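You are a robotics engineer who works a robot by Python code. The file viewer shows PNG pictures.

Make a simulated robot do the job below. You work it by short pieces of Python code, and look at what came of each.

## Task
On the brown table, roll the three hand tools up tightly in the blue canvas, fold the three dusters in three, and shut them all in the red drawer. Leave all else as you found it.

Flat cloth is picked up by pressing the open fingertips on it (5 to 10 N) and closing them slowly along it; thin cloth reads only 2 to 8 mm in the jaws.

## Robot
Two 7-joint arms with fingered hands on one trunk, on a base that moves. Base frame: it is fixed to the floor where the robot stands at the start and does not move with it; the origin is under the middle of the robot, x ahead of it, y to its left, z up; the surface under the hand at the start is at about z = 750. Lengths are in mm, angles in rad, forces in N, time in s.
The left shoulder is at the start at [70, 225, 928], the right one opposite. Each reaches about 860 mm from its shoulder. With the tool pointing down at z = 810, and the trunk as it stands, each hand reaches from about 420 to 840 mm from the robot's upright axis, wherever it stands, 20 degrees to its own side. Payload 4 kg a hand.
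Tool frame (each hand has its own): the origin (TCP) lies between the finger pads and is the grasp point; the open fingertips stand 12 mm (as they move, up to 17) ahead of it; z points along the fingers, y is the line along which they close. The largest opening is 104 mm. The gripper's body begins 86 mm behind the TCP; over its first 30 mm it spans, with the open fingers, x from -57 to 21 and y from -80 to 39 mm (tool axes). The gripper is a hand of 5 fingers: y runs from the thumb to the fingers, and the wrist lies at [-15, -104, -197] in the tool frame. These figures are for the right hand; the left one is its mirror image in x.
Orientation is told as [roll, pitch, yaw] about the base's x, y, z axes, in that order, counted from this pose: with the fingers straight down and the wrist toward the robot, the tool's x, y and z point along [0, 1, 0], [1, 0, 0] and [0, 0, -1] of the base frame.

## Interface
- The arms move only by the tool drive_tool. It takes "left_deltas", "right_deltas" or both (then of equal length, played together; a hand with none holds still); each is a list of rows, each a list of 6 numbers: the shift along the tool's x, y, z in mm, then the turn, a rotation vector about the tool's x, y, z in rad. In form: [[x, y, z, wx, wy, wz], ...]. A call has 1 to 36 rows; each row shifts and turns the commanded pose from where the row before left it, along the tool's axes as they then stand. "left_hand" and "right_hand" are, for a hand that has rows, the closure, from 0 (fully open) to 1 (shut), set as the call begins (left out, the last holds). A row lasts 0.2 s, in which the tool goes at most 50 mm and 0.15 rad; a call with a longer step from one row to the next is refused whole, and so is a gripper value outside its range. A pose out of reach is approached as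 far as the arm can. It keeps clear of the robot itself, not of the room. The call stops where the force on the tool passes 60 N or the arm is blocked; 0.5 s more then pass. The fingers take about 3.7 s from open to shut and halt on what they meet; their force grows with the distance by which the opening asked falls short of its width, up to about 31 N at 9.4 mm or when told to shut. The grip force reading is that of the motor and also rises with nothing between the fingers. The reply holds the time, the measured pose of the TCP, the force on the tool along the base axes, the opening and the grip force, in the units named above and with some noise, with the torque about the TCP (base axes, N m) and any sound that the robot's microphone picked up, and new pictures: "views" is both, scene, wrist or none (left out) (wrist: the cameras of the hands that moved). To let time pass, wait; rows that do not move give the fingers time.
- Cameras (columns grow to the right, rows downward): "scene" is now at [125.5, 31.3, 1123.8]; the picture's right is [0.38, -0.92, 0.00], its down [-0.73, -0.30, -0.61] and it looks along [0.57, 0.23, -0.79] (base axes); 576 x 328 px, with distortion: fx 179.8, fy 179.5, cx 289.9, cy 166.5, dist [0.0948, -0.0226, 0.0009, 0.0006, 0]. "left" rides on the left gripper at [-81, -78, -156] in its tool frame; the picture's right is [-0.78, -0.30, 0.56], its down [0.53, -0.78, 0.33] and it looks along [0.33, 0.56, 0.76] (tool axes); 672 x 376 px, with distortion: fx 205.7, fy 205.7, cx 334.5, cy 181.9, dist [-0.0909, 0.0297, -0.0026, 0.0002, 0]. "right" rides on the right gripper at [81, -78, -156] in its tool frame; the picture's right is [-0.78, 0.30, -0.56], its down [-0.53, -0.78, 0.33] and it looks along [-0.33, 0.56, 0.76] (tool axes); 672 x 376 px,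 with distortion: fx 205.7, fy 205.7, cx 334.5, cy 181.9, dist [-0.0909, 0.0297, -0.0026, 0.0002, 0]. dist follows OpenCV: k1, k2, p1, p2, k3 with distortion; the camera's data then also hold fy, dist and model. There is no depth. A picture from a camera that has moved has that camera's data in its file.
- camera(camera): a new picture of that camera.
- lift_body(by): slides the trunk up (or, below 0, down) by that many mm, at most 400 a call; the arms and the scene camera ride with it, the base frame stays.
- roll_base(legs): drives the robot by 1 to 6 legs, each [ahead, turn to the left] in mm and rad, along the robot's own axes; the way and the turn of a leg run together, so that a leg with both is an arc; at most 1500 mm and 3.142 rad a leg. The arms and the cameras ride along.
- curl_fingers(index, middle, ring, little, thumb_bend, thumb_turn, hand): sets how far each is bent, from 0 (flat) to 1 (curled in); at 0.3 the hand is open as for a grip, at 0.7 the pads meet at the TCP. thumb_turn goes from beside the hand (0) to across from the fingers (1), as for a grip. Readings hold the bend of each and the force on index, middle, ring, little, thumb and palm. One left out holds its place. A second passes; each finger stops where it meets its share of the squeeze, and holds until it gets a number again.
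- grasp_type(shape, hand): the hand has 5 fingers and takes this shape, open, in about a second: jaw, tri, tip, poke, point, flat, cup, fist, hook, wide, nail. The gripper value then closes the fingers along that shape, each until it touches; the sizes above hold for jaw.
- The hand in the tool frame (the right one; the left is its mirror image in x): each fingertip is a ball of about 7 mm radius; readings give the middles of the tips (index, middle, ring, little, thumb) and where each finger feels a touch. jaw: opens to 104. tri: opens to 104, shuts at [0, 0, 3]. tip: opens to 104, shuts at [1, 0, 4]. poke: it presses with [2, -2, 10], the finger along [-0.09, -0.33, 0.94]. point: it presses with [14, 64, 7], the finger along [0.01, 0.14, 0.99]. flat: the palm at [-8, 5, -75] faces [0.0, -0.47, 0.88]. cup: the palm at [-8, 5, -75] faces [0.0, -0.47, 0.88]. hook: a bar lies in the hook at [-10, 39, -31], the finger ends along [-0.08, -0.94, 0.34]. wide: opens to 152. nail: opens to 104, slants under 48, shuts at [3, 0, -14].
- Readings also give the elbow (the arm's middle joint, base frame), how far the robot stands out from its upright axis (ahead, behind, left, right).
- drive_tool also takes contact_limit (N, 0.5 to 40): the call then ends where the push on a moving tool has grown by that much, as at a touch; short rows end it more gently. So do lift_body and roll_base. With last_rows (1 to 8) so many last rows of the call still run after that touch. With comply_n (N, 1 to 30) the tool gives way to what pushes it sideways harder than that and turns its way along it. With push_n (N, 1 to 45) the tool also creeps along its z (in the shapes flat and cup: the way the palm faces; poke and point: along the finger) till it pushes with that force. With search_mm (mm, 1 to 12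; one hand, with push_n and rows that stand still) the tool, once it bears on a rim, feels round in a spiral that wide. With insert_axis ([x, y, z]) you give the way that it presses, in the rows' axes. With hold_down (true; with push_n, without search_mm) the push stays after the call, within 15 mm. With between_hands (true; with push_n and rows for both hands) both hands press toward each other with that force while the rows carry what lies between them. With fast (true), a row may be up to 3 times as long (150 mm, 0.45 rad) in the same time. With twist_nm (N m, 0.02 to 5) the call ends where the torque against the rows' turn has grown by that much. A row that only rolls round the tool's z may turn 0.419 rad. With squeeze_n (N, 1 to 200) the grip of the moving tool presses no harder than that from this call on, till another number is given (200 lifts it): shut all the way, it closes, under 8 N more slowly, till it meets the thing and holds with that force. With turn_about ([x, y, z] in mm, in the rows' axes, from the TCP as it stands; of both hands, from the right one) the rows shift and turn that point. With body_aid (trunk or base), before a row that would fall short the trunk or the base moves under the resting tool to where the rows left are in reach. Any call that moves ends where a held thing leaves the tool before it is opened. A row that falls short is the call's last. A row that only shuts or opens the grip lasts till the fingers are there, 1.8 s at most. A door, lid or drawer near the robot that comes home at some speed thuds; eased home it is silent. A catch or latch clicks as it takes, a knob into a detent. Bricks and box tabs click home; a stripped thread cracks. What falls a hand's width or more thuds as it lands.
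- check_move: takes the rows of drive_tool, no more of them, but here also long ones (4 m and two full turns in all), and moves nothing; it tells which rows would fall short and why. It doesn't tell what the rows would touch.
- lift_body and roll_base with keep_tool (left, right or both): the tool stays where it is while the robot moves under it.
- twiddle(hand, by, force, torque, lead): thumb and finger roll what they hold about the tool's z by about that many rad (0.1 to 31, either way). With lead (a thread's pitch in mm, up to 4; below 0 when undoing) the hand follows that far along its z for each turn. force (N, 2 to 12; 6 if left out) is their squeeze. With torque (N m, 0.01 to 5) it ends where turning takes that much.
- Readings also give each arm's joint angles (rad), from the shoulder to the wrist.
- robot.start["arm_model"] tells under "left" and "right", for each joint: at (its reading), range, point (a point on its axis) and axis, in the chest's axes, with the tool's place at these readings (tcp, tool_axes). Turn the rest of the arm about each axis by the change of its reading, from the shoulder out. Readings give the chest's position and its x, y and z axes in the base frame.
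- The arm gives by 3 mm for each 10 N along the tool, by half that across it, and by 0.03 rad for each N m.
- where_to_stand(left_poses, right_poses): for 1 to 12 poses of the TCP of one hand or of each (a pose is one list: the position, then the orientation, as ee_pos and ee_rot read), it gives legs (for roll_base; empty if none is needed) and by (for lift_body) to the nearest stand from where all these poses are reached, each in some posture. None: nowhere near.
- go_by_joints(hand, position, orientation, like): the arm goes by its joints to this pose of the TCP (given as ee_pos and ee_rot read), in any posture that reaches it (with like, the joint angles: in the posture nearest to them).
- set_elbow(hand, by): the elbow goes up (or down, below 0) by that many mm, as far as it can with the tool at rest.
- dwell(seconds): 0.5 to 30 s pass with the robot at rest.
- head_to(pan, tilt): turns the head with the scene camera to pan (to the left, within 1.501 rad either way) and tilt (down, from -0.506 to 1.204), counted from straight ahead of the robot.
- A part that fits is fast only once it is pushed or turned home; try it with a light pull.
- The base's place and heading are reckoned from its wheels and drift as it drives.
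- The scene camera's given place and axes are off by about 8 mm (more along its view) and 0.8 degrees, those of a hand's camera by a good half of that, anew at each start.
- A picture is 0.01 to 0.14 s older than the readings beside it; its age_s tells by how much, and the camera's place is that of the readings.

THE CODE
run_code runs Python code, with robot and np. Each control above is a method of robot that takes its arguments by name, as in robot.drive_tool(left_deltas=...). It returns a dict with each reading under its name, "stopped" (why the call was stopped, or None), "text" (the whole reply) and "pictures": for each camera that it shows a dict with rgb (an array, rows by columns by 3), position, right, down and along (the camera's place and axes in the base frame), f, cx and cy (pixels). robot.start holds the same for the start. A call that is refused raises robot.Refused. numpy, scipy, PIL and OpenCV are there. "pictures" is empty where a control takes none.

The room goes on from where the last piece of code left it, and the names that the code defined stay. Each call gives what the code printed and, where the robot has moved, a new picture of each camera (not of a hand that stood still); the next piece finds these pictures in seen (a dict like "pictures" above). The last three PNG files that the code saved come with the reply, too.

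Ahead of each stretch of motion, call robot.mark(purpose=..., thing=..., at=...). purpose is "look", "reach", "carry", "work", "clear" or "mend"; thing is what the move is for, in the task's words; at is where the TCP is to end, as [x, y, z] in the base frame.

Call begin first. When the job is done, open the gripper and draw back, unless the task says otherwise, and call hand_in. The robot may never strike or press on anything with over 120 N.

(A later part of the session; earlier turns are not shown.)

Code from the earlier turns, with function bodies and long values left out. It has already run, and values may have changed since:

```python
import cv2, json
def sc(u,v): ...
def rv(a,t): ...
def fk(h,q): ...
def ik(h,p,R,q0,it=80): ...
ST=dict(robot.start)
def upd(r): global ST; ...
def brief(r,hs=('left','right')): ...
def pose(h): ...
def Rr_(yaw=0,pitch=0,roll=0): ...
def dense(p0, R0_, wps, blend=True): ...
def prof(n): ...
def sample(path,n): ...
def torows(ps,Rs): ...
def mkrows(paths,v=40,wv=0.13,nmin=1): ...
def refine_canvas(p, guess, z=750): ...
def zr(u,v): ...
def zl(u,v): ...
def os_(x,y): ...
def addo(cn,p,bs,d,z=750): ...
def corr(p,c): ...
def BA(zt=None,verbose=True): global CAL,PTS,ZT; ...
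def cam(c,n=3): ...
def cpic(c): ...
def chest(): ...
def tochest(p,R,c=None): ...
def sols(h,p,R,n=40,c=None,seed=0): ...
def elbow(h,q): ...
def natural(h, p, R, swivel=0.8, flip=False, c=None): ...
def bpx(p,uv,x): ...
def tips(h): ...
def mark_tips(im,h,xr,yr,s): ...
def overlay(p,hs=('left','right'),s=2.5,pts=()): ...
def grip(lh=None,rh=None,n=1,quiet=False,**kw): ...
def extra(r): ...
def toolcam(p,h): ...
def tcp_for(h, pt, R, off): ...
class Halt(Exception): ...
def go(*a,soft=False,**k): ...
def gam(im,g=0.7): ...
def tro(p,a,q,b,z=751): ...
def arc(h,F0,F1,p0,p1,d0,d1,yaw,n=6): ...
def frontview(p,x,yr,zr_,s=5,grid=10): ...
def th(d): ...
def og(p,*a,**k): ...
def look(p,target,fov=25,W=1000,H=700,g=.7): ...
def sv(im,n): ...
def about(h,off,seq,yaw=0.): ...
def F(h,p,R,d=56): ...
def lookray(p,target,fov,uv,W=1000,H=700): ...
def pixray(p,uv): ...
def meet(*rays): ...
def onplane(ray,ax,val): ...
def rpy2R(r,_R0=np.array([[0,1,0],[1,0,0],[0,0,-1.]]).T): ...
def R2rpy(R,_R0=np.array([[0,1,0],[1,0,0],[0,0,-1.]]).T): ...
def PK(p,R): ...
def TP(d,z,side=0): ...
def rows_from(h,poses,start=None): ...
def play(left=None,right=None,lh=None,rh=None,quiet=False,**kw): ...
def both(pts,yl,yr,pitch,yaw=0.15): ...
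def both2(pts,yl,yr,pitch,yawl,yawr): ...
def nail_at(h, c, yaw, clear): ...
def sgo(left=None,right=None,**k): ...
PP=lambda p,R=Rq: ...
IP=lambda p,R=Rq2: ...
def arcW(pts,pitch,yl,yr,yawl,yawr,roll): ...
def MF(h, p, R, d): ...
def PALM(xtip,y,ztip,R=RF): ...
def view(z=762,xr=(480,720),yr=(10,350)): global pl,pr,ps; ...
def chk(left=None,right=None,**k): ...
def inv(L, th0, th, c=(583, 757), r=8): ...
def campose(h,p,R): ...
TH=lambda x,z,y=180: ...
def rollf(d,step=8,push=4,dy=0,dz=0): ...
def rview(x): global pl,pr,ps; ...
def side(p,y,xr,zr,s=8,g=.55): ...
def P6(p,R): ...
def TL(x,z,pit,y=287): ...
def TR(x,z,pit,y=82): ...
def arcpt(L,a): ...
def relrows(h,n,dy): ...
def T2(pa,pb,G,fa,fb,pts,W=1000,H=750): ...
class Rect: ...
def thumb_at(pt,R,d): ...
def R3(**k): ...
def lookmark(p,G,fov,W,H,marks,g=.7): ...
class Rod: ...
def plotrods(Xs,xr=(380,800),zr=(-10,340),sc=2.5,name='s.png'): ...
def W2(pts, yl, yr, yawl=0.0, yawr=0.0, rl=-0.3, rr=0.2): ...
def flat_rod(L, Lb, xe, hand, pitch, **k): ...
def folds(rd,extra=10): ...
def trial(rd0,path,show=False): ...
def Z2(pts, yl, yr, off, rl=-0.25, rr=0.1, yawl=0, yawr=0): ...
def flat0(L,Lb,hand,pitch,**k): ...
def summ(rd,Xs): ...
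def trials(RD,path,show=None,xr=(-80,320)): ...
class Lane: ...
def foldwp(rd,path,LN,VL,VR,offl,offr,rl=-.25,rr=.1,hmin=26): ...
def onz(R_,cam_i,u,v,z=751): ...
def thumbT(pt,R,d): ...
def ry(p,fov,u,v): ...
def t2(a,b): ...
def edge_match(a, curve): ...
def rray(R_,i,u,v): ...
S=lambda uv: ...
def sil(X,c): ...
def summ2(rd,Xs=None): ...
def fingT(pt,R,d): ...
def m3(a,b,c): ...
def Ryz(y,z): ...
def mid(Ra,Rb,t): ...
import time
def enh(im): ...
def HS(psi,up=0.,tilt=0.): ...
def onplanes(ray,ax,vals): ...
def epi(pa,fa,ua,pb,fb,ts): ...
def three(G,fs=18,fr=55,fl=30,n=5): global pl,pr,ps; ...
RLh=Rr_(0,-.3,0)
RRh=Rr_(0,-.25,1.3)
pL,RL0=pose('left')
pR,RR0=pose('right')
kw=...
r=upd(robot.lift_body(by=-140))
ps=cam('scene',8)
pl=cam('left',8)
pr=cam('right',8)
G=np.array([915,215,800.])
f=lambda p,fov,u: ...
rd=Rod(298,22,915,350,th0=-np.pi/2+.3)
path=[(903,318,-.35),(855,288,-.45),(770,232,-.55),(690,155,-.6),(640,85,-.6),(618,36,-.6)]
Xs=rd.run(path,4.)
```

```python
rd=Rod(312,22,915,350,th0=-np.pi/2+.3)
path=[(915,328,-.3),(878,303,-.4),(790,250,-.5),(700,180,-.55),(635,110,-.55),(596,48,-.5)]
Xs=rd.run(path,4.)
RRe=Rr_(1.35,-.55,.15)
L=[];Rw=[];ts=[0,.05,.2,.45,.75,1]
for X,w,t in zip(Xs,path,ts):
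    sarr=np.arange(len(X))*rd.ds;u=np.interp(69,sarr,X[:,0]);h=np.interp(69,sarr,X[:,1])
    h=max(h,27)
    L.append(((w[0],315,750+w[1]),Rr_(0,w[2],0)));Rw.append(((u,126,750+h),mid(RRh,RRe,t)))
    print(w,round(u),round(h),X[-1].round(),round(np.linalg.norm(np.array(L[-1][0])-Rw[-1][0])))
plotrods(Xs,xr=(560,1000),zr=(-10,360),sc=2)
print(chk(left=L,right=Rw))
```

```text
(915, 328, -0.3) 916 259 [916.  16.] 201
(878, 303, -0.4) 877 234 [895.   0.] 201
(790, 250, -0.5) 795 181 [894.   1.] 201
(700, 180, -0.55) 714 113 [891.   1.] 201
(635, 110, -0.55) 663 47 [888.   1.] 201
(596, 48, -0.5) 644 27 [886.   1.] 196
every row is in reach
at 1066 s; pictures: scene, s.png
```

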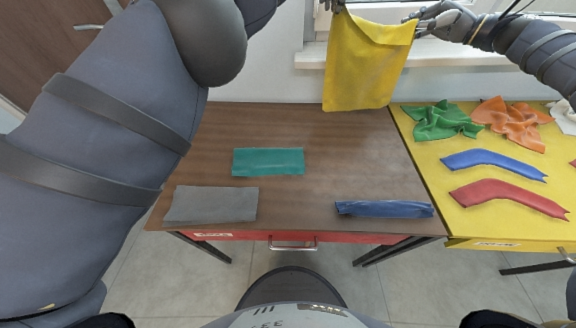

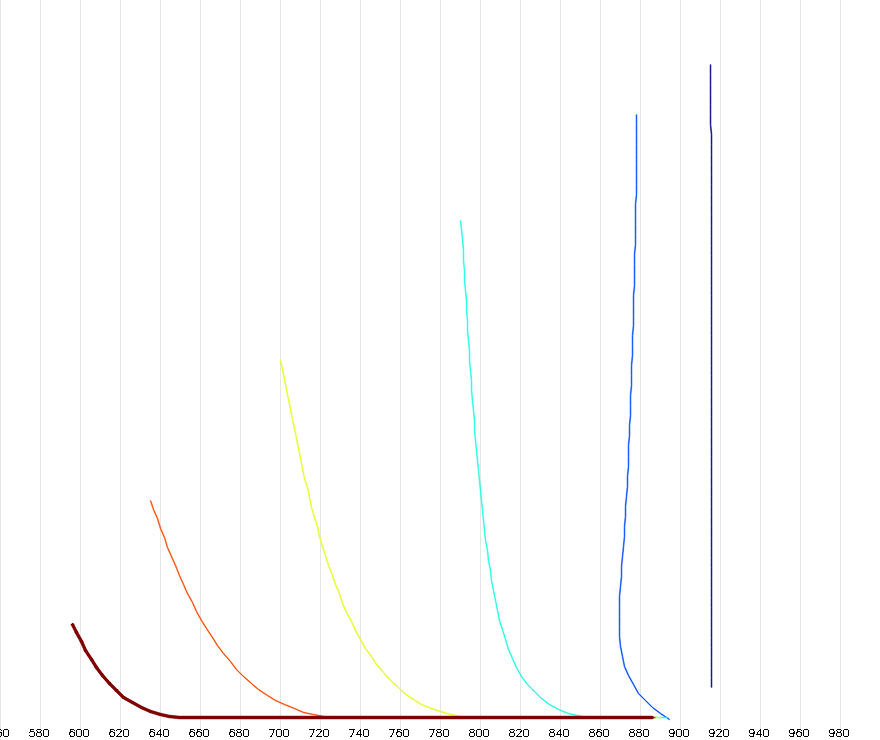

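```python
robot.mark(purpose='carry',thing='yellow duster',at=[700,315,930])
r=sgo(left=L[:4],right=Rw[:4],v=20,wv=.1,soft=True)
print(ST['left_elbow'],ST['right_elbow'])
ps=cam('scene',5);pl=cam('left',5);pr=cam('right',5)
G=np.array([800,215,780.])
sv(np.hstack([look(ps,G,45,800,700),look(pl,G,90,800,700)]),'a.png')
sv(look(pr,G,100,900,700),'b.png')
```

```text
t=1071.0 stop=None
  left p=[700.3, 315.5, 929.3] rot=[0.0, -0.546, 0.002] F=[0.1, 0.7, 0.5] w=0.0 g=19.4 ff=[0.0, 0.0, 0.0, 0.0, 0.1, 0.0]
  right p=[714.3, 125.8, 861.5] rot=[0.869, -0.564, 0.529] F=[-2.3, -1.2, 0.6] w=0.0 g=20.0 ff=[0.1, 0.0, 0.1, 0.1, 0.0, 0.1]
   >> stops so far: 1
[565.0, 627.0, 1116.0] [381.0, -107.0, 1027.0]
at 1071 s; pictures: scene, right, left, a.png, b.png
```

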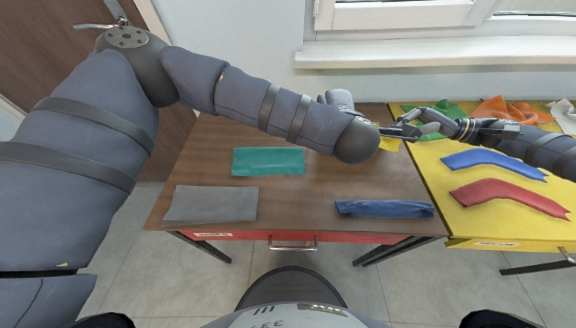

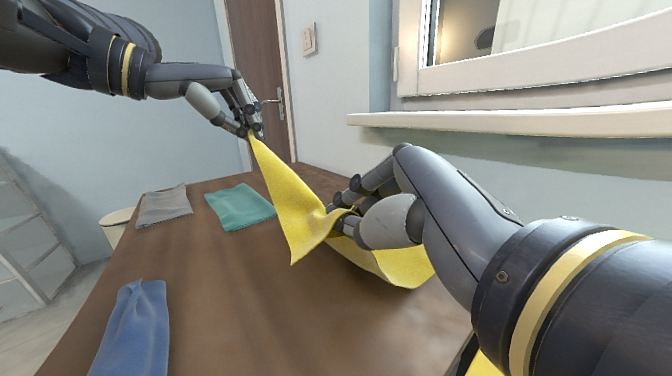

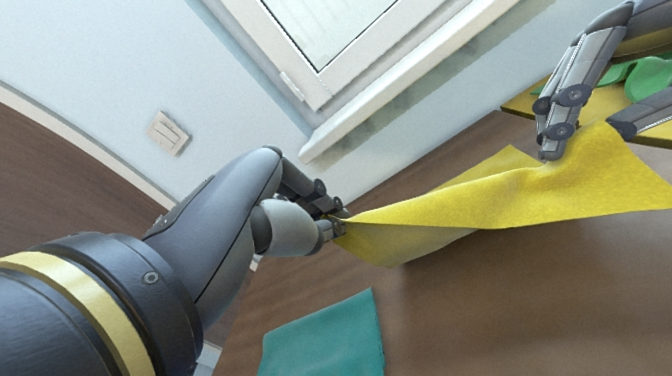

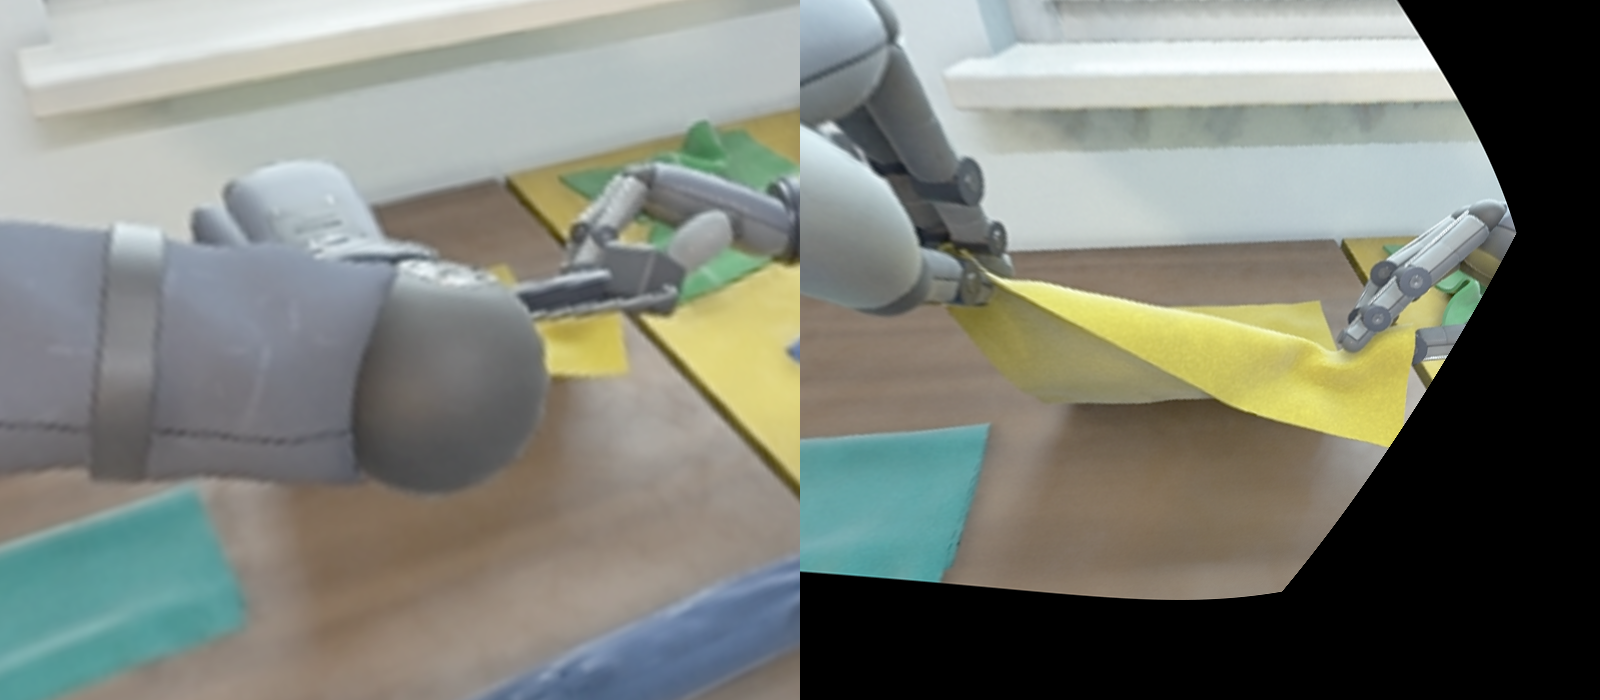

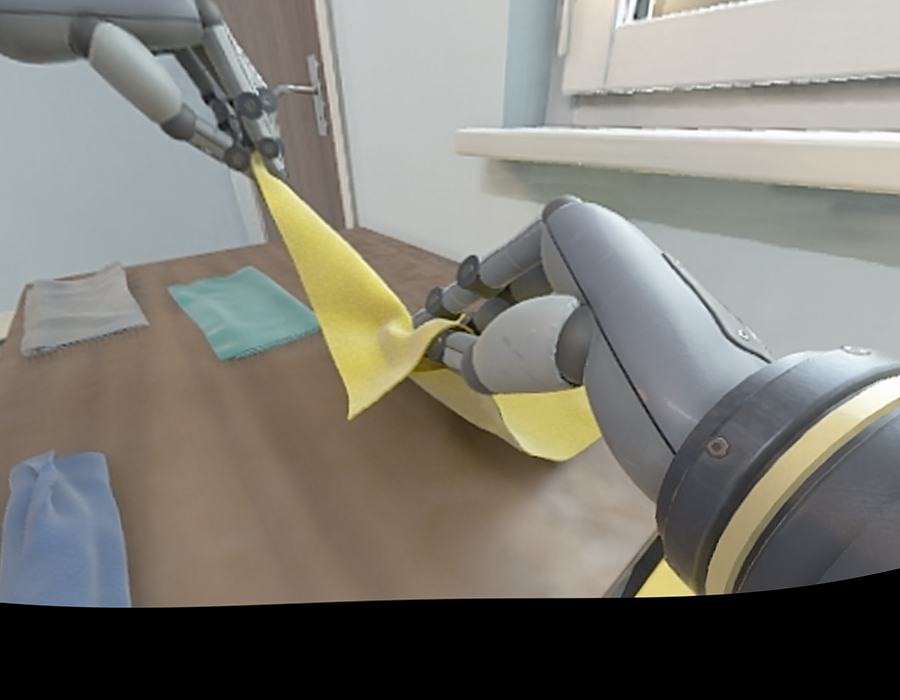

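```python
r=sgo(left=[((632,315,865),Rr_(0,-.55,0)),((600,315,812),Rr_(0,-.5,0))],right=[((662,126,810),mid(RRh,RRe,.85)),((650,126,783),RRe)],v=16,wv=.1,soft=True)
print(ST['left_elbow'],ST['right_elbow'])
ps=cam('scene',5);pl=cam('left',5);pr=cam('right',5)
G=np.array([640,150,770.])
sv(np.hstack([look(pl,G,60,900,700),look(pr,G,70,900,700)]),'a.png')
sv(np.hstack([og(ps,(540,940),(20,400),753,2,20),og(pl,(540,940),(20,400),753,2,20)]),'b.png')
```

```text
t=1074.4 stop=None
  left p=[600.9, 315.3, 811.6] rot=[0.002, -0.504, -0.007] F=[0.4, -0.5, 1.0] w=0.0 g=19.9 ff=[0.1, 0.1, 0.0, 0.1, 0.1, 0.1]
  right p=[650.2, 125.9, 783.0] rot=[0.154, -0.553, 1.344] F=[-2.2, -2.1, -1.8] w=0.0 g=19.9 ff=[0.0, 0.1, 0.0, 0.1, 0.0, 0.0]
   >> stops so far: 1
[524.0, 621.0, 907.0] [375.0, -109.0, 1027.0]
at 1074 s; pictures: scene, right, left, a.png, b.png
```

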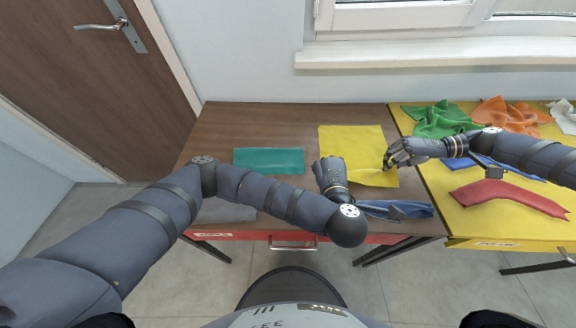

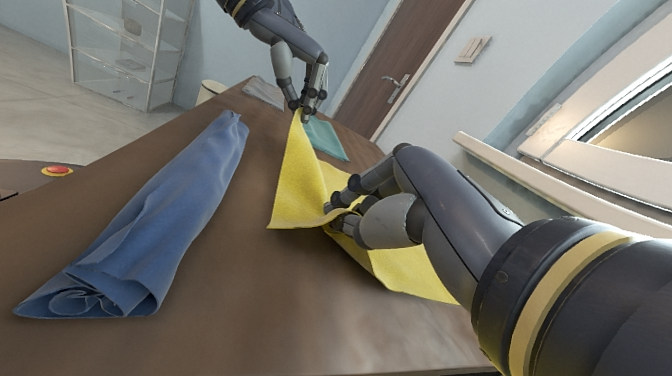

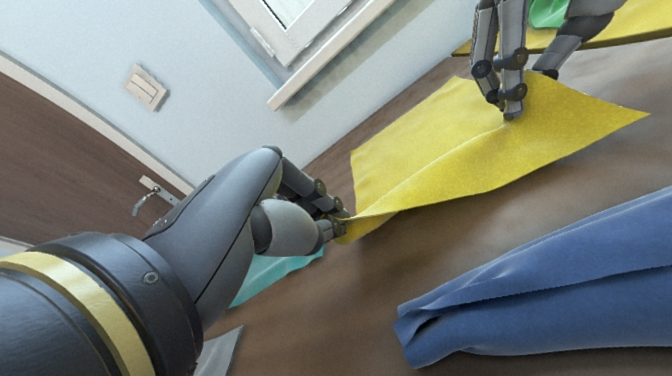

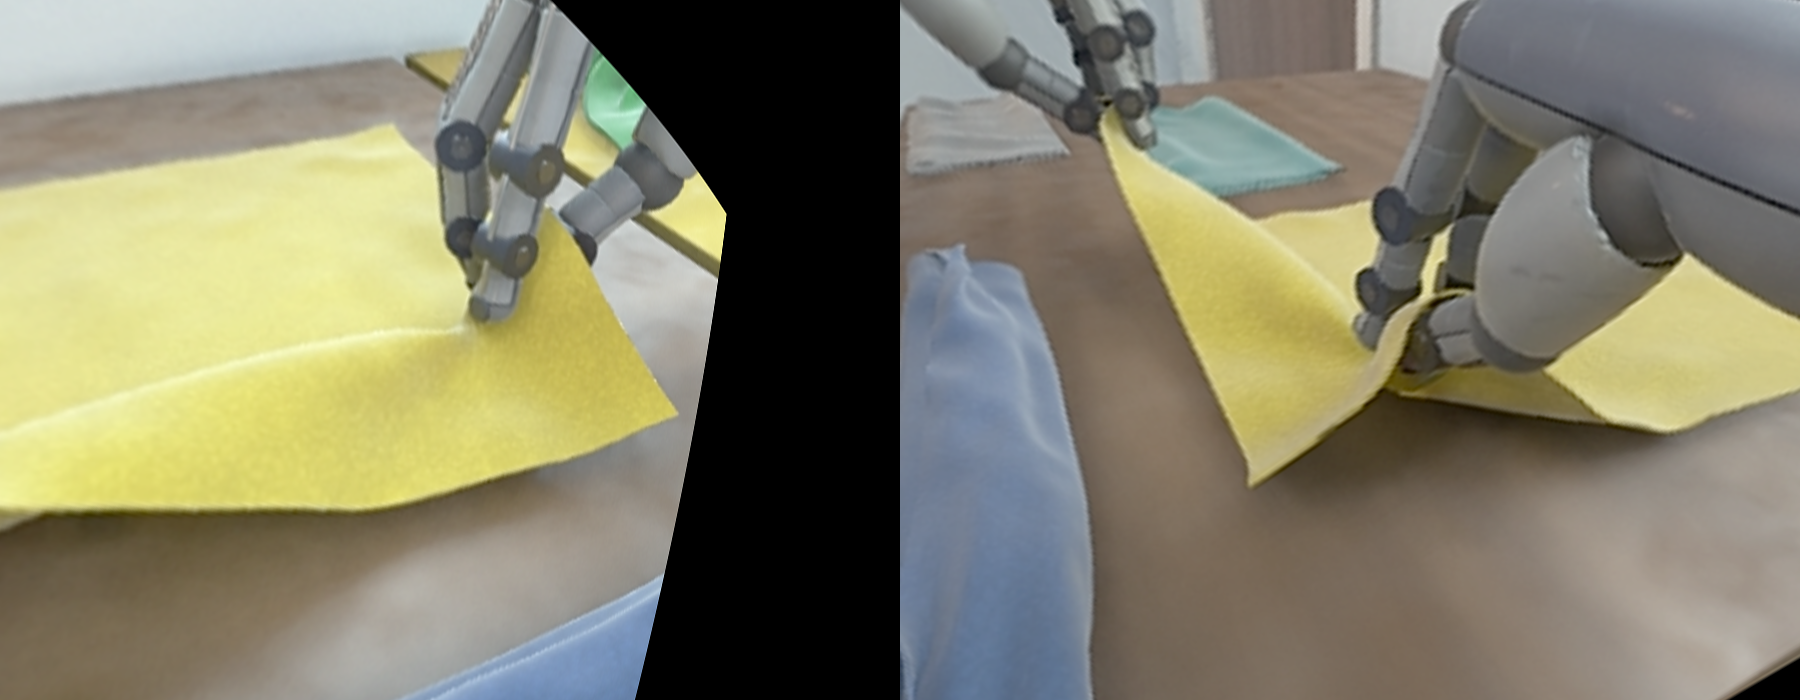

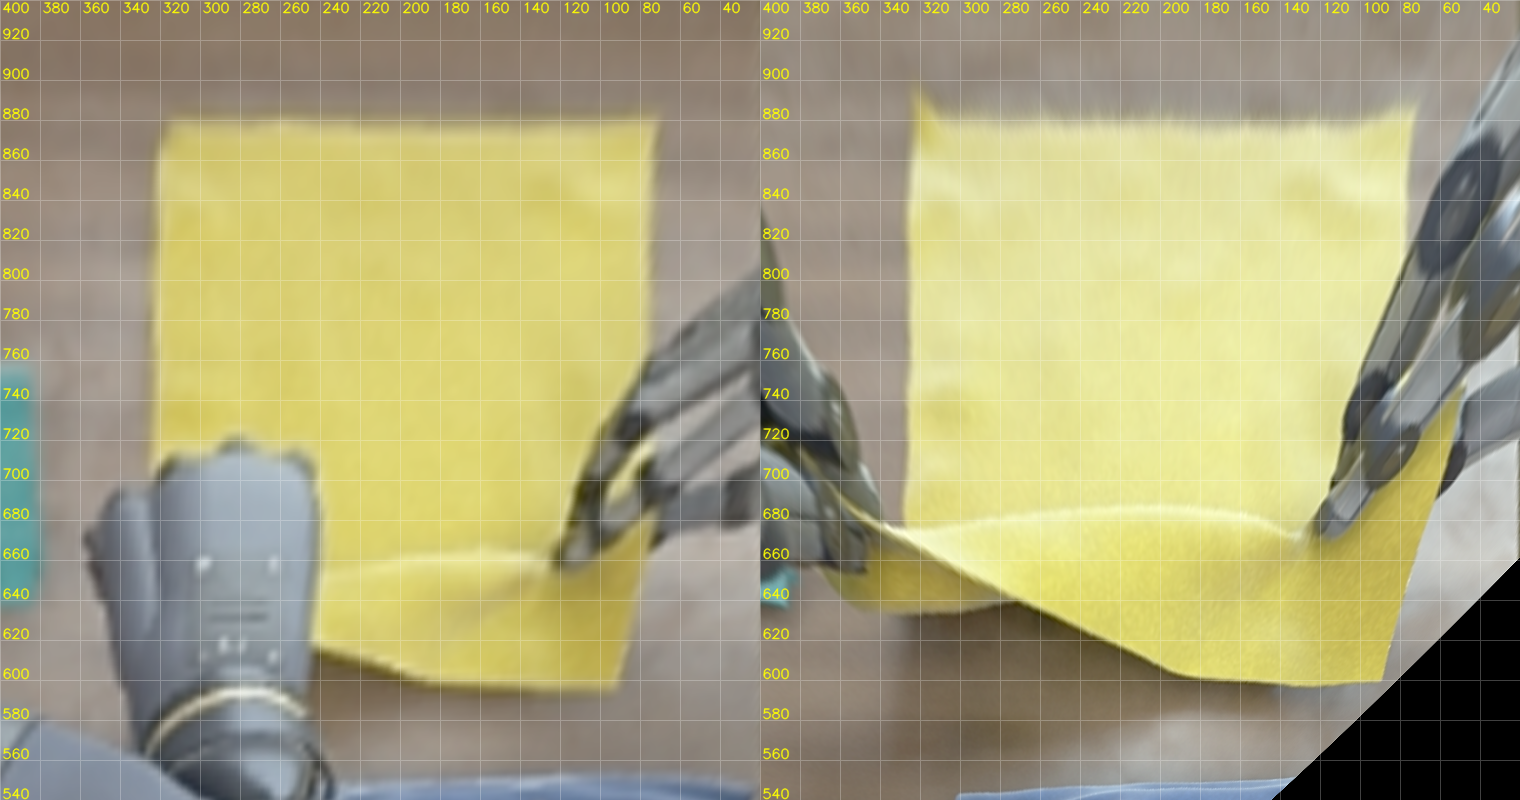

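```python
o=T2(pl,pr,G,60,70,{'Y1':((678,413),(352,486)),'hemtop':((548,207),(560,292))},900,700)
print(tips('right').round(1),tips('left').round(1))
print(np.linalg.norm(o['Y1']-pose('left')[0]))
for yaw,ro in[(.5,0),(.3,0),(.1,.1),(0,.1)]:
    R=Rr_(yaw,-.55,ro);print(yaw,chk(right=[(thumbT((620,112,766),mid(RRe,R,.5),41),mid(RRe,R,.5)),(thumbT((588,110,765),R,41),R)]))
```

```text
Y1 [587.5 103.5 768.7] [1.1, 1.1]
hemtop [652.7 110.1 806.2] [0.8, 0.8]
[[639.4 134.6 783.3]
 [661.8 125.7 778. ]
 [676.9 122.2 777.7]
 [693.2 115.  788.9]
 [647.3 125.  780.7]] [[606.7 307.8 810.3]
 [604.8 326.3 809.6]
 [602.1 343.2 810.8]
 [597.1 358.2 823.1]
 [599.3 315.2 807.5]]
216.51607330634832
0.5 every row is in reach
0.3 every row is in reach
0.1 every row is in reach
0 every row is in reach
at 1074 s; pictures: scene
```

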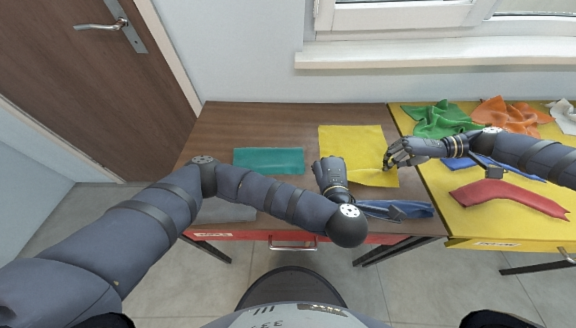

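```python
robot.mark(purpose='work',thing='yellow duster',at=[618,122,780])
r=play(right=relrows('right',5,2.4),rh=.76,quiet=True)
dd=float(np.linalg.norm(tips('right')[4]-tips('right')[:2].mean(0)));print(dd,tips('right').round())
Rm=Rr_(.75,-.52,.05)
r=sgo(right=[(thumbT((628,117,771),mid(RRe,Rm,.5),dd),mid(RRe,Rm,.5)),(thumbT((606,112,768),Rm,dd),Rm)],v=8,wv=.08,soft=True)
print(tips('right').round())
ps=cam('scene',5);pl=cam('left',5);pr=cam('right',5)
G=np.array([610,130,770.])
sv(np.hstack([look(pl,G,55,900,700),look(pr,G,60,900,700)]),'a.png')
sv(np.hstack([og(ps,(520,920),(20,400),753,2,20),og(pl,(520,920),(20,400),753,2,20)]),'b.png')
```

```text
41.37562688346851 [[650. 155. 798.]
 [667. 152. 795.]
 [684. 148. 796.]
 [698. 140. 805.]
 [649. 119. 776.]]
t=1078.1 stop=None
  right p=[618.4, 122.9, 781.0] rot=[0.049, -0.517, 0.752] F=[-1.1, -0.5, -0.9] w=26.0 g=0.0 ff=[0.1, 0.0, 0.0, 0.0, 0.0, 0.1]
   >> stops so far: 1
[[628. 140. 787.]
 [640. 128. 787.]
 [650. 115. 789.]
 [657. 101. 800.]
 [606. 112. 768.]]
at 1078 s; pictures: scene, right, a.png, b.png
```

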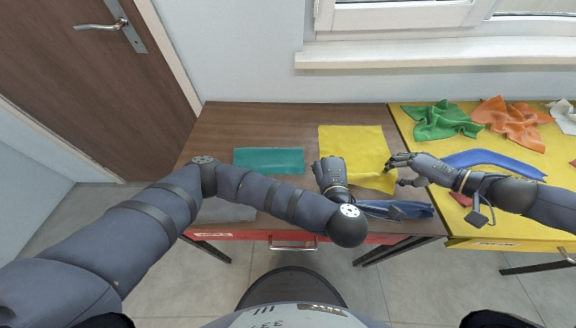

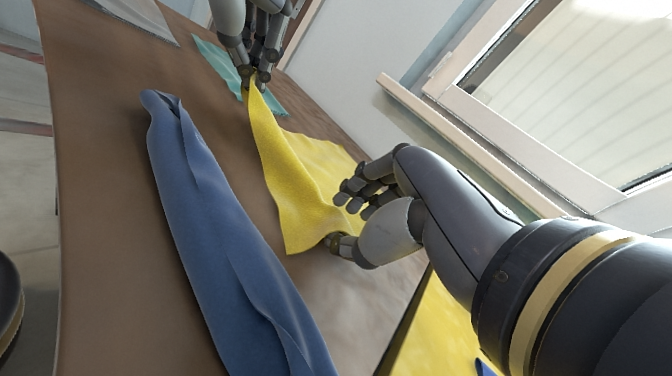

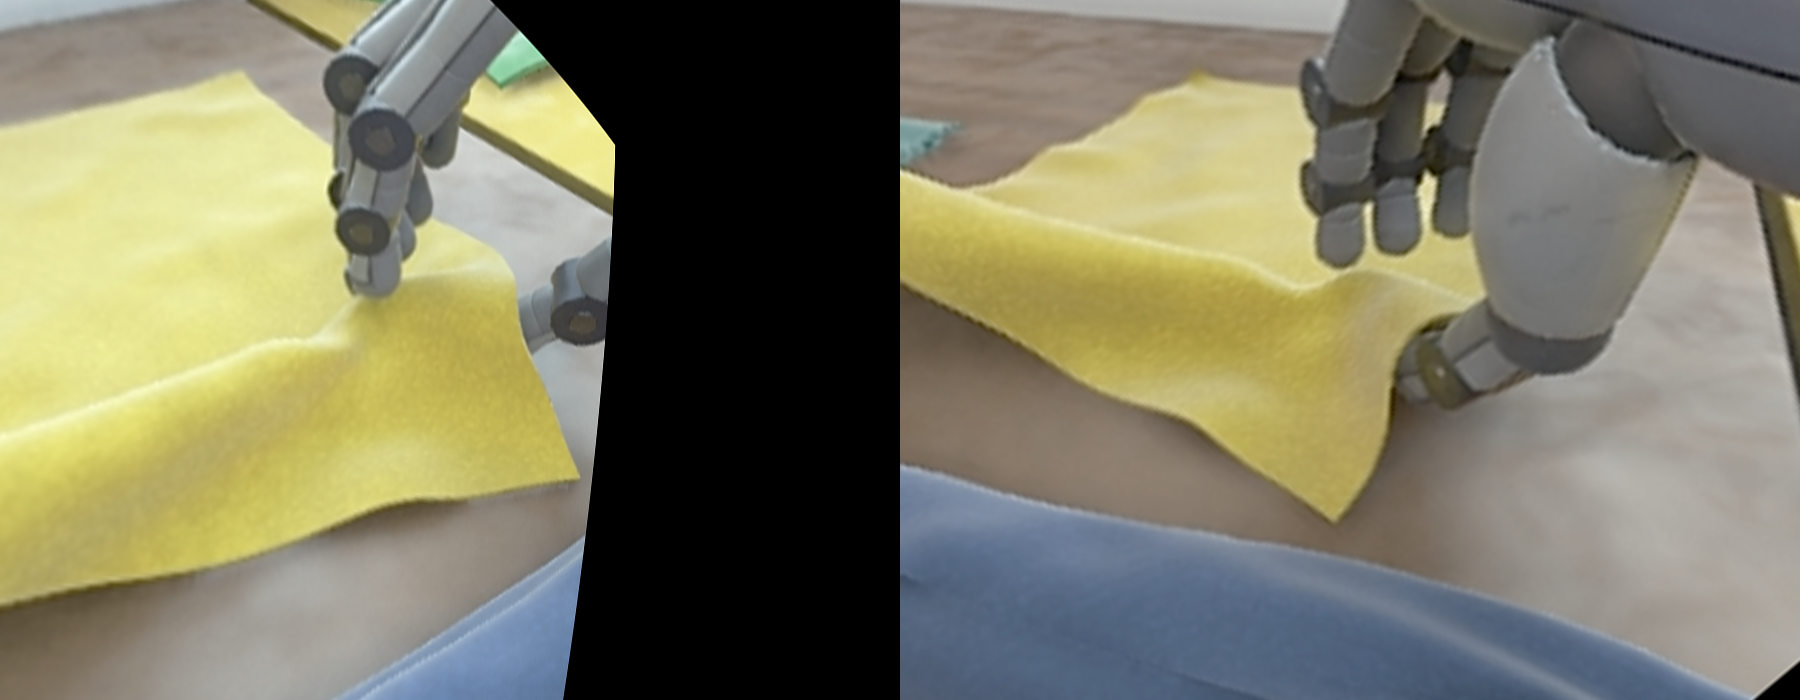

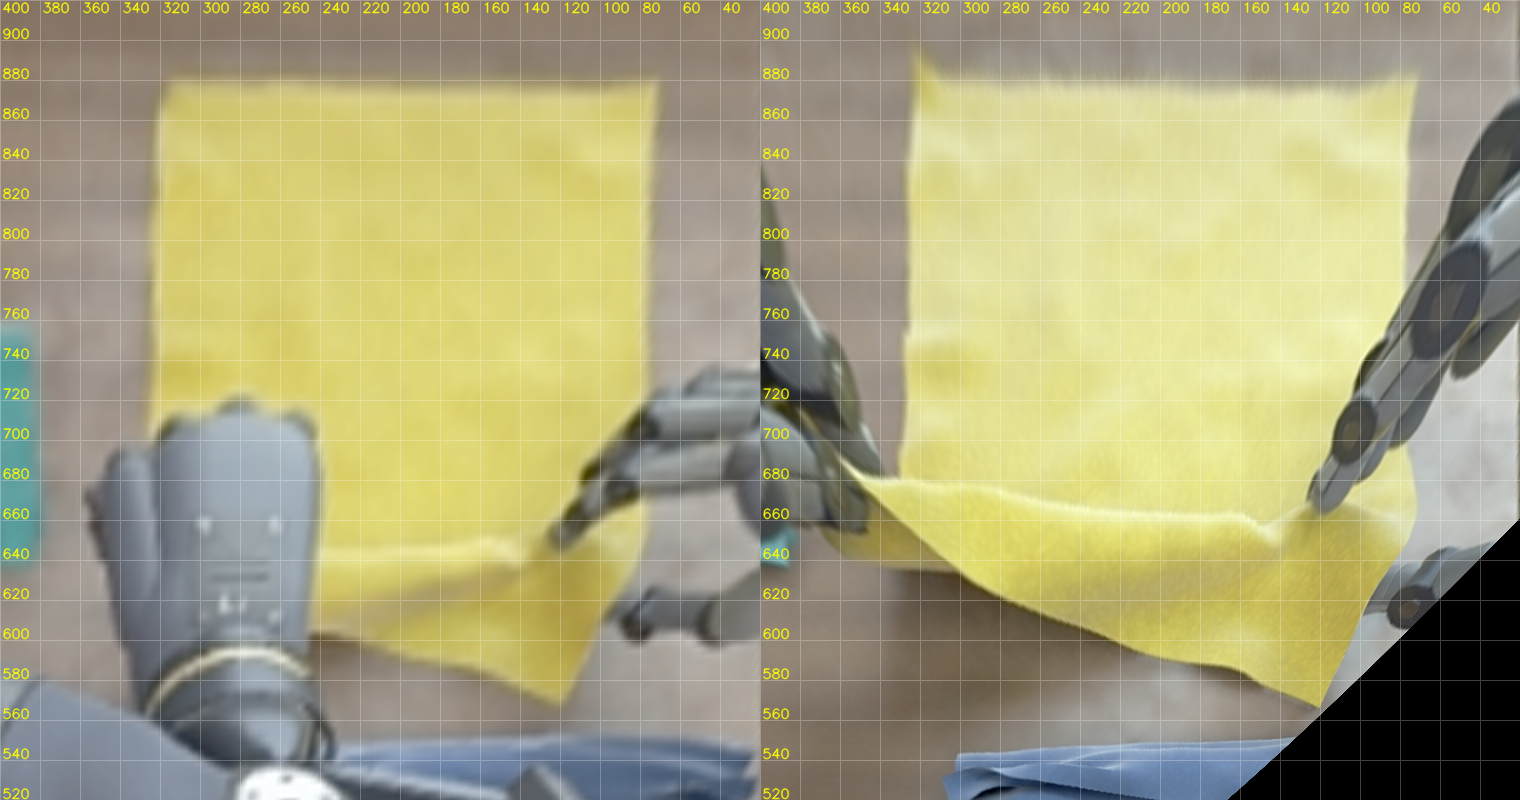

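```python
o=T2(pl,pr,G,55,60,{'Y1':((580,478),(437,520)),'edge1':((400,503),(285,415))},900,700)
def epi2(pa,fa,us,pb,fb,G,ts,W=900,H=700):
    im=np.ascontiguousarray(look(pb,G,fb,W,H))
    a=np.array(G,float)-pb['position'];a/=np.linalg.norm(a);rt=np.cross(a,[0,0,1.]);rt/=np.linalg.norm(rt);dn=np.cross(a,rt);f=W/2/np.tan(np.radians(fb)/2)
    for u,col in zip(us,[(255,0,0),(0,0,255),(0,160,160),(255,0,255),(0,150,0)]):
        o,d=lookray(pa,G,fa,u,W,H)
        for z in ts:
            X=o+d*(z-o[2])/d[2];q=X-pb['position'];c=(int(W/2+f*(q@rt)/(q@a)),int(H/2+f*(q@dn)/(q@a)))
            cv2.circle(im,c,2,col,-1);cv2.putText(im,str(z),(c[0]+3,c[1]),0,.35,col,1)
        print(u,[(o+d*(z-o[2])/d[2]).round() for z in ts[::2]])
    return im
sv(epi2(pl,55,[(555,415),(527,345),(515,280)],pr,60,G,[755,760,765,770,775,780,785,790]),'a.png')
```

```text
Y1 [568.2 119.2 752. ] [1.2, 1.2]
edge1 [582.  164.3 759.2] [1.5, 1.5]
(555, 415) [array([586., 112., 755.]), array([578., 120., 765.]), array([570., 128., 775.]), array([562., 135., 785.])]
(527, 345) [array([615.,  99., 755.]), array([605., 107., 765.]), array([595., 116., 775.]), array([585., 125., 785.])]
(515, 280) [array([645.,  80., 755.]), array([633.,  90., 765.]), array([621., 100., 775.]), array([609., 109., 785.])]
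at 1078 s; pictures: a.png
```

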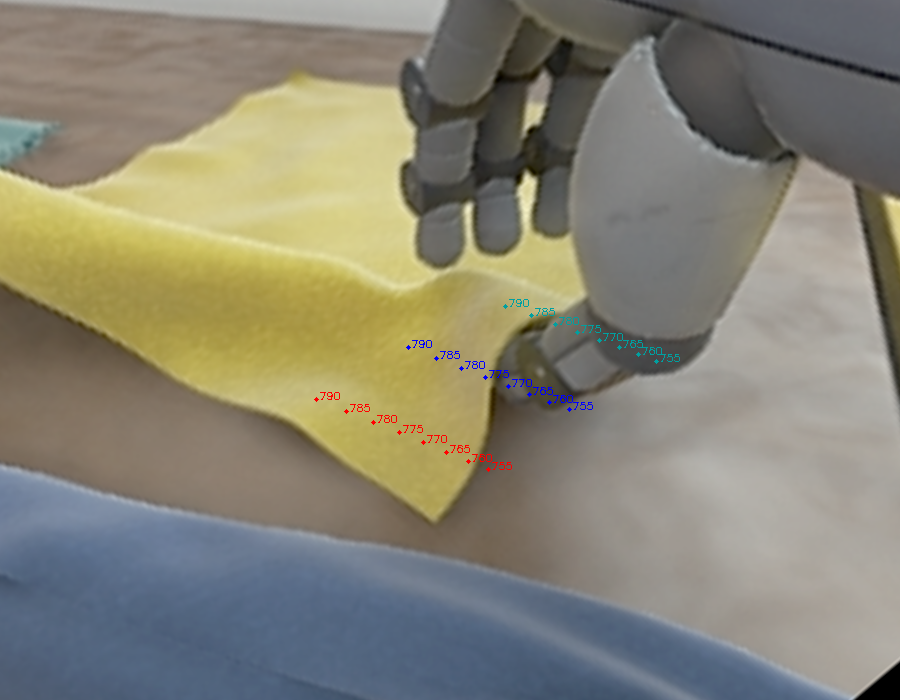

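```python
Rm2=Rr_(.7,-.45,.03);Rm3=Rr_(.5,-.42,.03)
r=sgo(right=[(thumbT((608,129,762),Rm,dd),Rm),(thumbT((594,130,761),Rm2,dd),Rm2),(thumbT((583,122,763),Rm3,dd),Rm3)],v=7,wv=.08,soft=True,blend=True)
print(tips('right').round())
ps=cam('scene',5);pl=cam('left',5);pr=cam('right',5)
G=np.array([595,130,770.])
sv(np.hstack([look(pl,G,55,900,700),look(pr,G,50,900,700)]),'a.png')
sv(np.hstack([og(ps,(520,720),(20,260),765,3,20),og(pl,(520,720),(20,260),765,3,20)]),'b.png')
```

```text
t=1082.4 stop=None
  right p=[599.1, 130.7, 773.7] rot=[0.028, -0.428, 0.503] F=[-1.0, -0.9, 0.0] w=26.0 g=0.1 ff=[0.0, 0.0, 0.0, 0.1, 0.0, 0.0]
   >> stops so far: 1
[[613. 145. 778.]
 [622. 131. 779.]
 [629. 115. 781.]
 [632. 101. 792.]
 [583. 122. 762.]]
at 1082 s; pictures: scene, right, a.png, b.png
```

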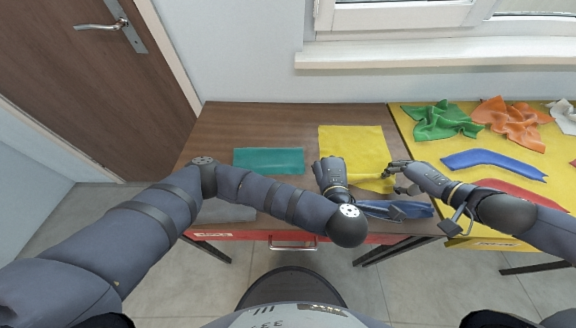

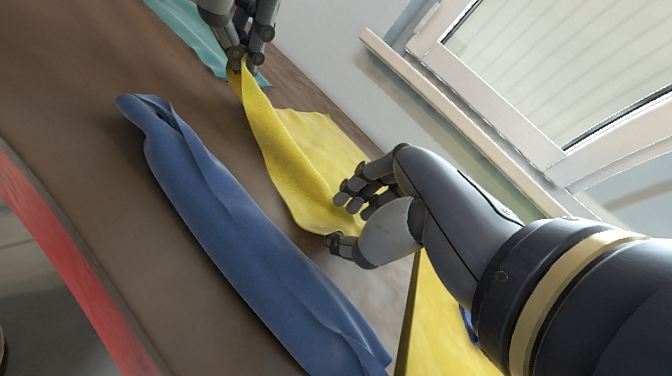

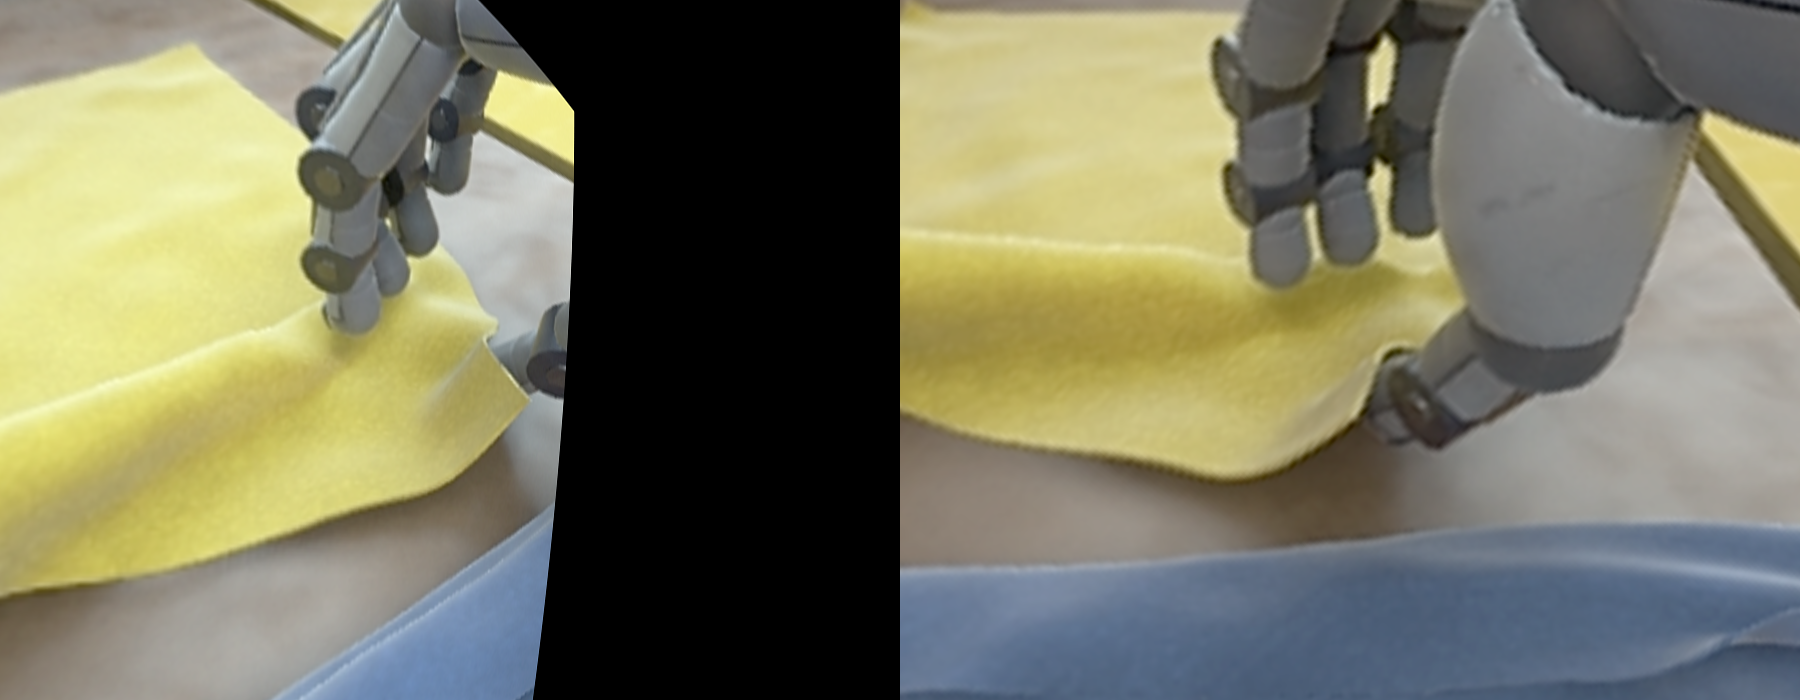

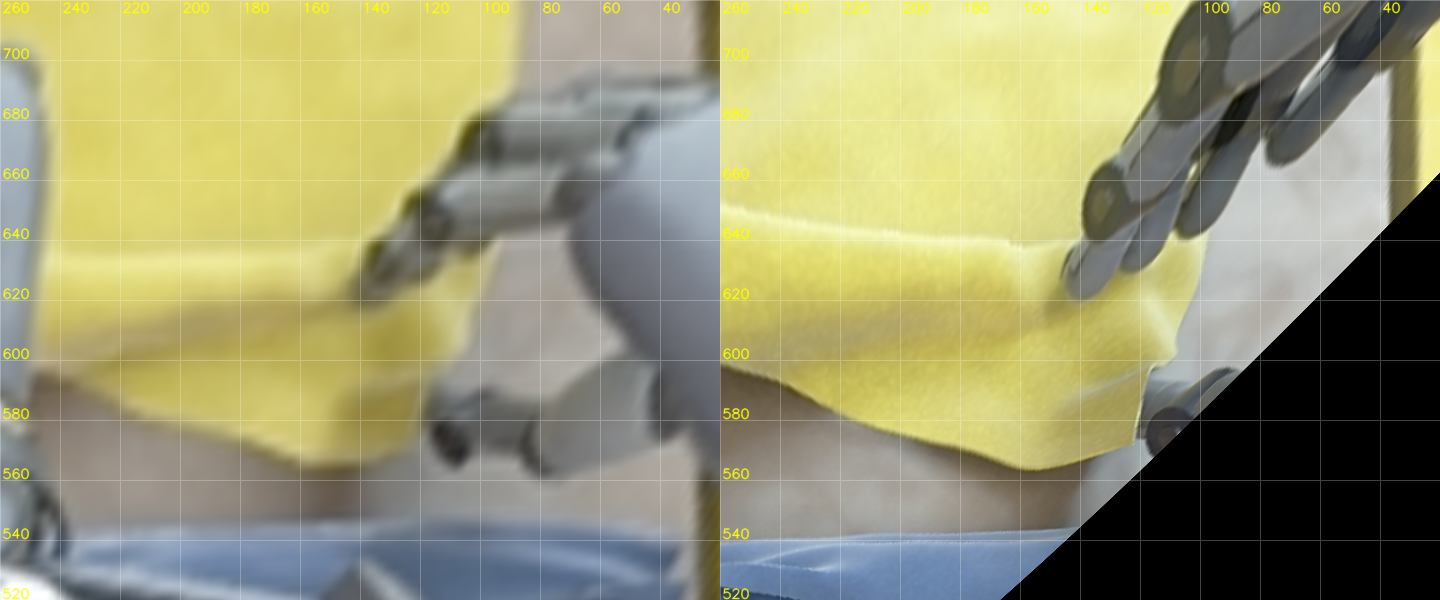

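```python
Rm4=Rr_(.68,-.42,.03)
W=[(thumbT((585+.3*i,124+.5*i,759.5),Rm4 if i else mid(Rm3,Rm4,.6),dq),Rm4 if i else mid(Rm3,Rm4,.6)) for i,dq in enumerate([41,37,31.5,26,20.5,15,13,13])]
r=play(right=W,rh=1,squeeze_n=20)
print(tips('right').round())
ps=cam('scene',5);pl=cam('left',5);pr=cam('right',5)
sv(np.hstack([look(pl,G,45,900,700),look(pr,G,40,900,700)]),'a.png')
```

```text
t=1084.7 stop=None
  right p=[590.4, 130.2, 766.2] rot=[0.028, -0.417, 0.681] F=[-0.5, -2.5, 1.2] w=0.0 g=19.8 ff=[0.0, 0.0, 0.1, 0.0, 0.0, 0.0]
   >> stops so far: 1
[[587. 136. 764.]
 [600. 121. 761.]
 [608. 109. 766.]
 [615.  95. 777.]
 [588. 127. 762.]]
at 1085 s; pictures: scene, right, a.png
```

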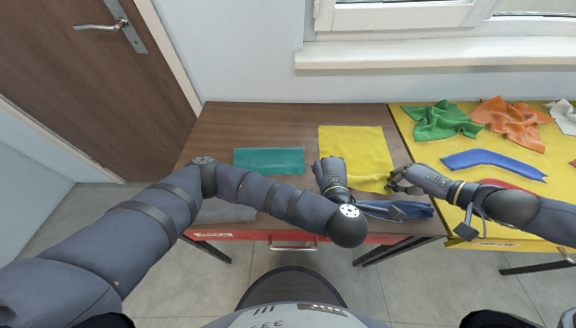

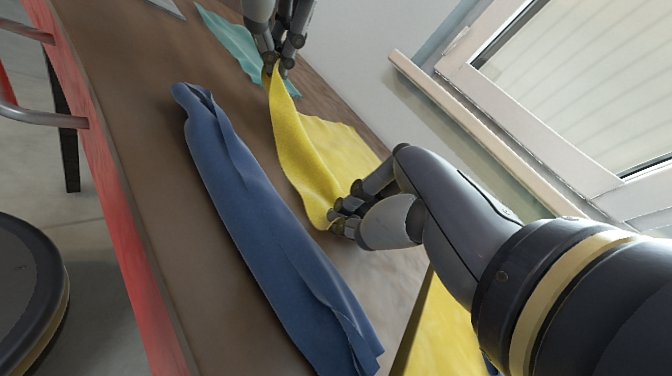

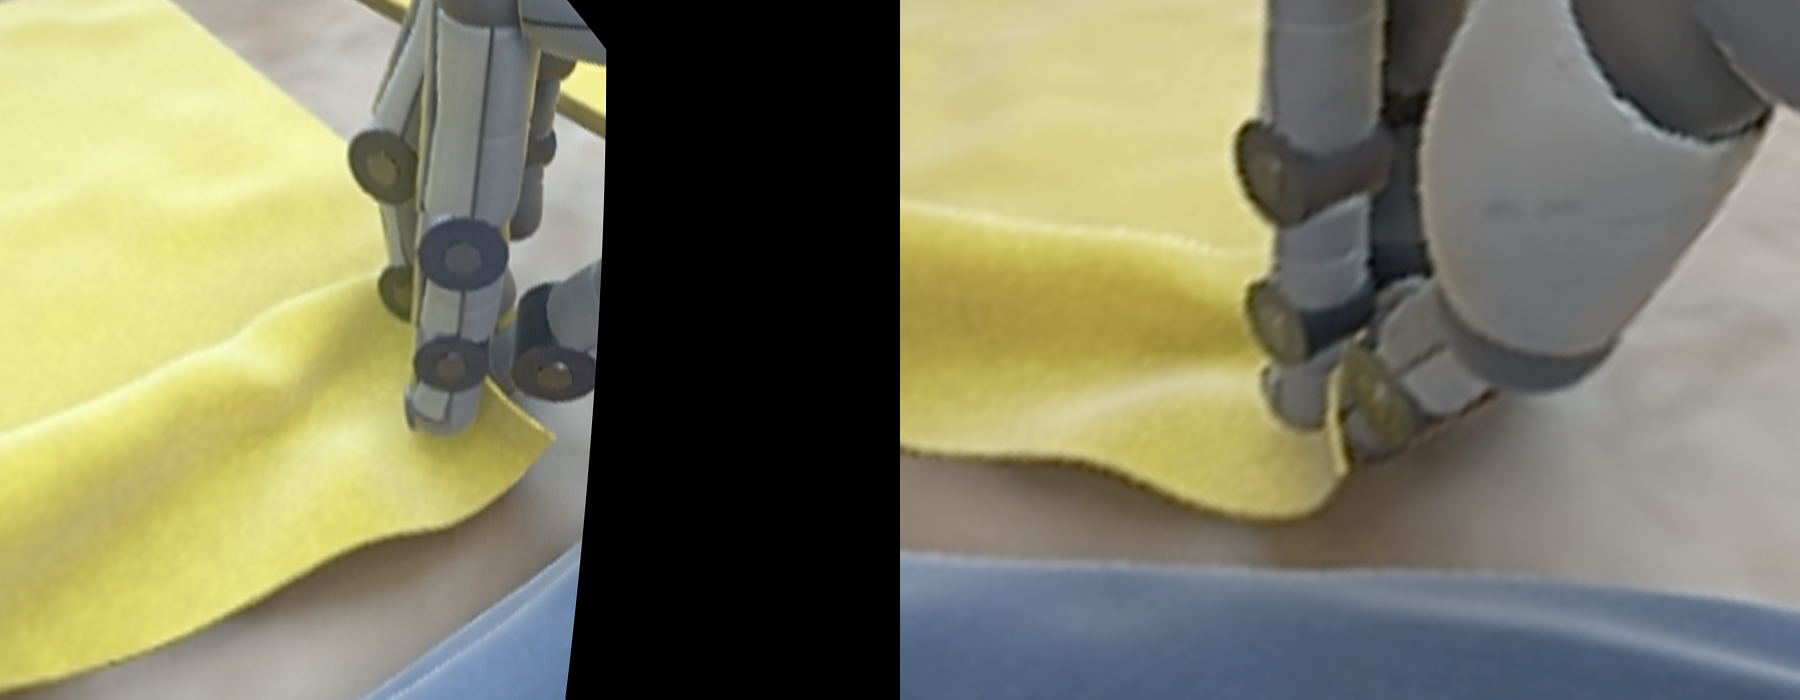

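```python
RLf=Rr_(0,-.3,0);RRf=Rr_(.25,-.3,.55)
kw=dict(left=[((598,315,835),Rr_(0,-.45,0)),((590,315,890),Rr_(0,-.38,0)),((580,315,960),RLf)],right=[((596,112,815),Rr_(.6,-.4,.15)),((592,100,878),Rr_(.45,-.35,.35)),((582,98,950),RRf)])
print(chk(**kw))
robot.mark(purpose='work',thing='yellow duster',at=[580,315,960])
r=sgo(**kw,v=16,wv=.1,soft=True)
print(ST['left_elbow'],ST['right_elbow'])
ps=cam('scene',5);pl=cam('left',5);pr=cam('right',5)
G=np.array([630,205,830.])
sv(np.hstack([look(pl,G,90,800,800),look(pr,G,90,800,800)]),'a.png')
sv(np.hstack([og(ps,(520,920),(20,400),752,1.7,20),og(pl,(520,920),(20,400),752,1.7,20),og(pr,(520,920),(20,400),752,1.7,20)]),'b.png')
```

```text
every row is in reach
t=1088.5 stop=None
  left p=[579.7, 313.9, 960.0] rot=[-0.003, -0.3, 0.002] F=[0.2, -1.2, 0.2] w=0.0 g=19.7 ff=[0.0, 0.0, 0.0, 0.1, 0.0, 0.0]
  right p=[582.7, 98.2, 949.4] rot=[0.555, -0.293, 0.248] F=[-2.7, 0.5, -1.8] w=0.0 g=20.6 ff=[0.0, 0.1, 0.1, 0.1, 0.0, 0.1]
   >> stops so far: 1
[559.0, 607.0, 1139.0] [218.0, -81.0, 1252.0]
at 1089 s; pictures: scene, right, left, a.png, b.png
```

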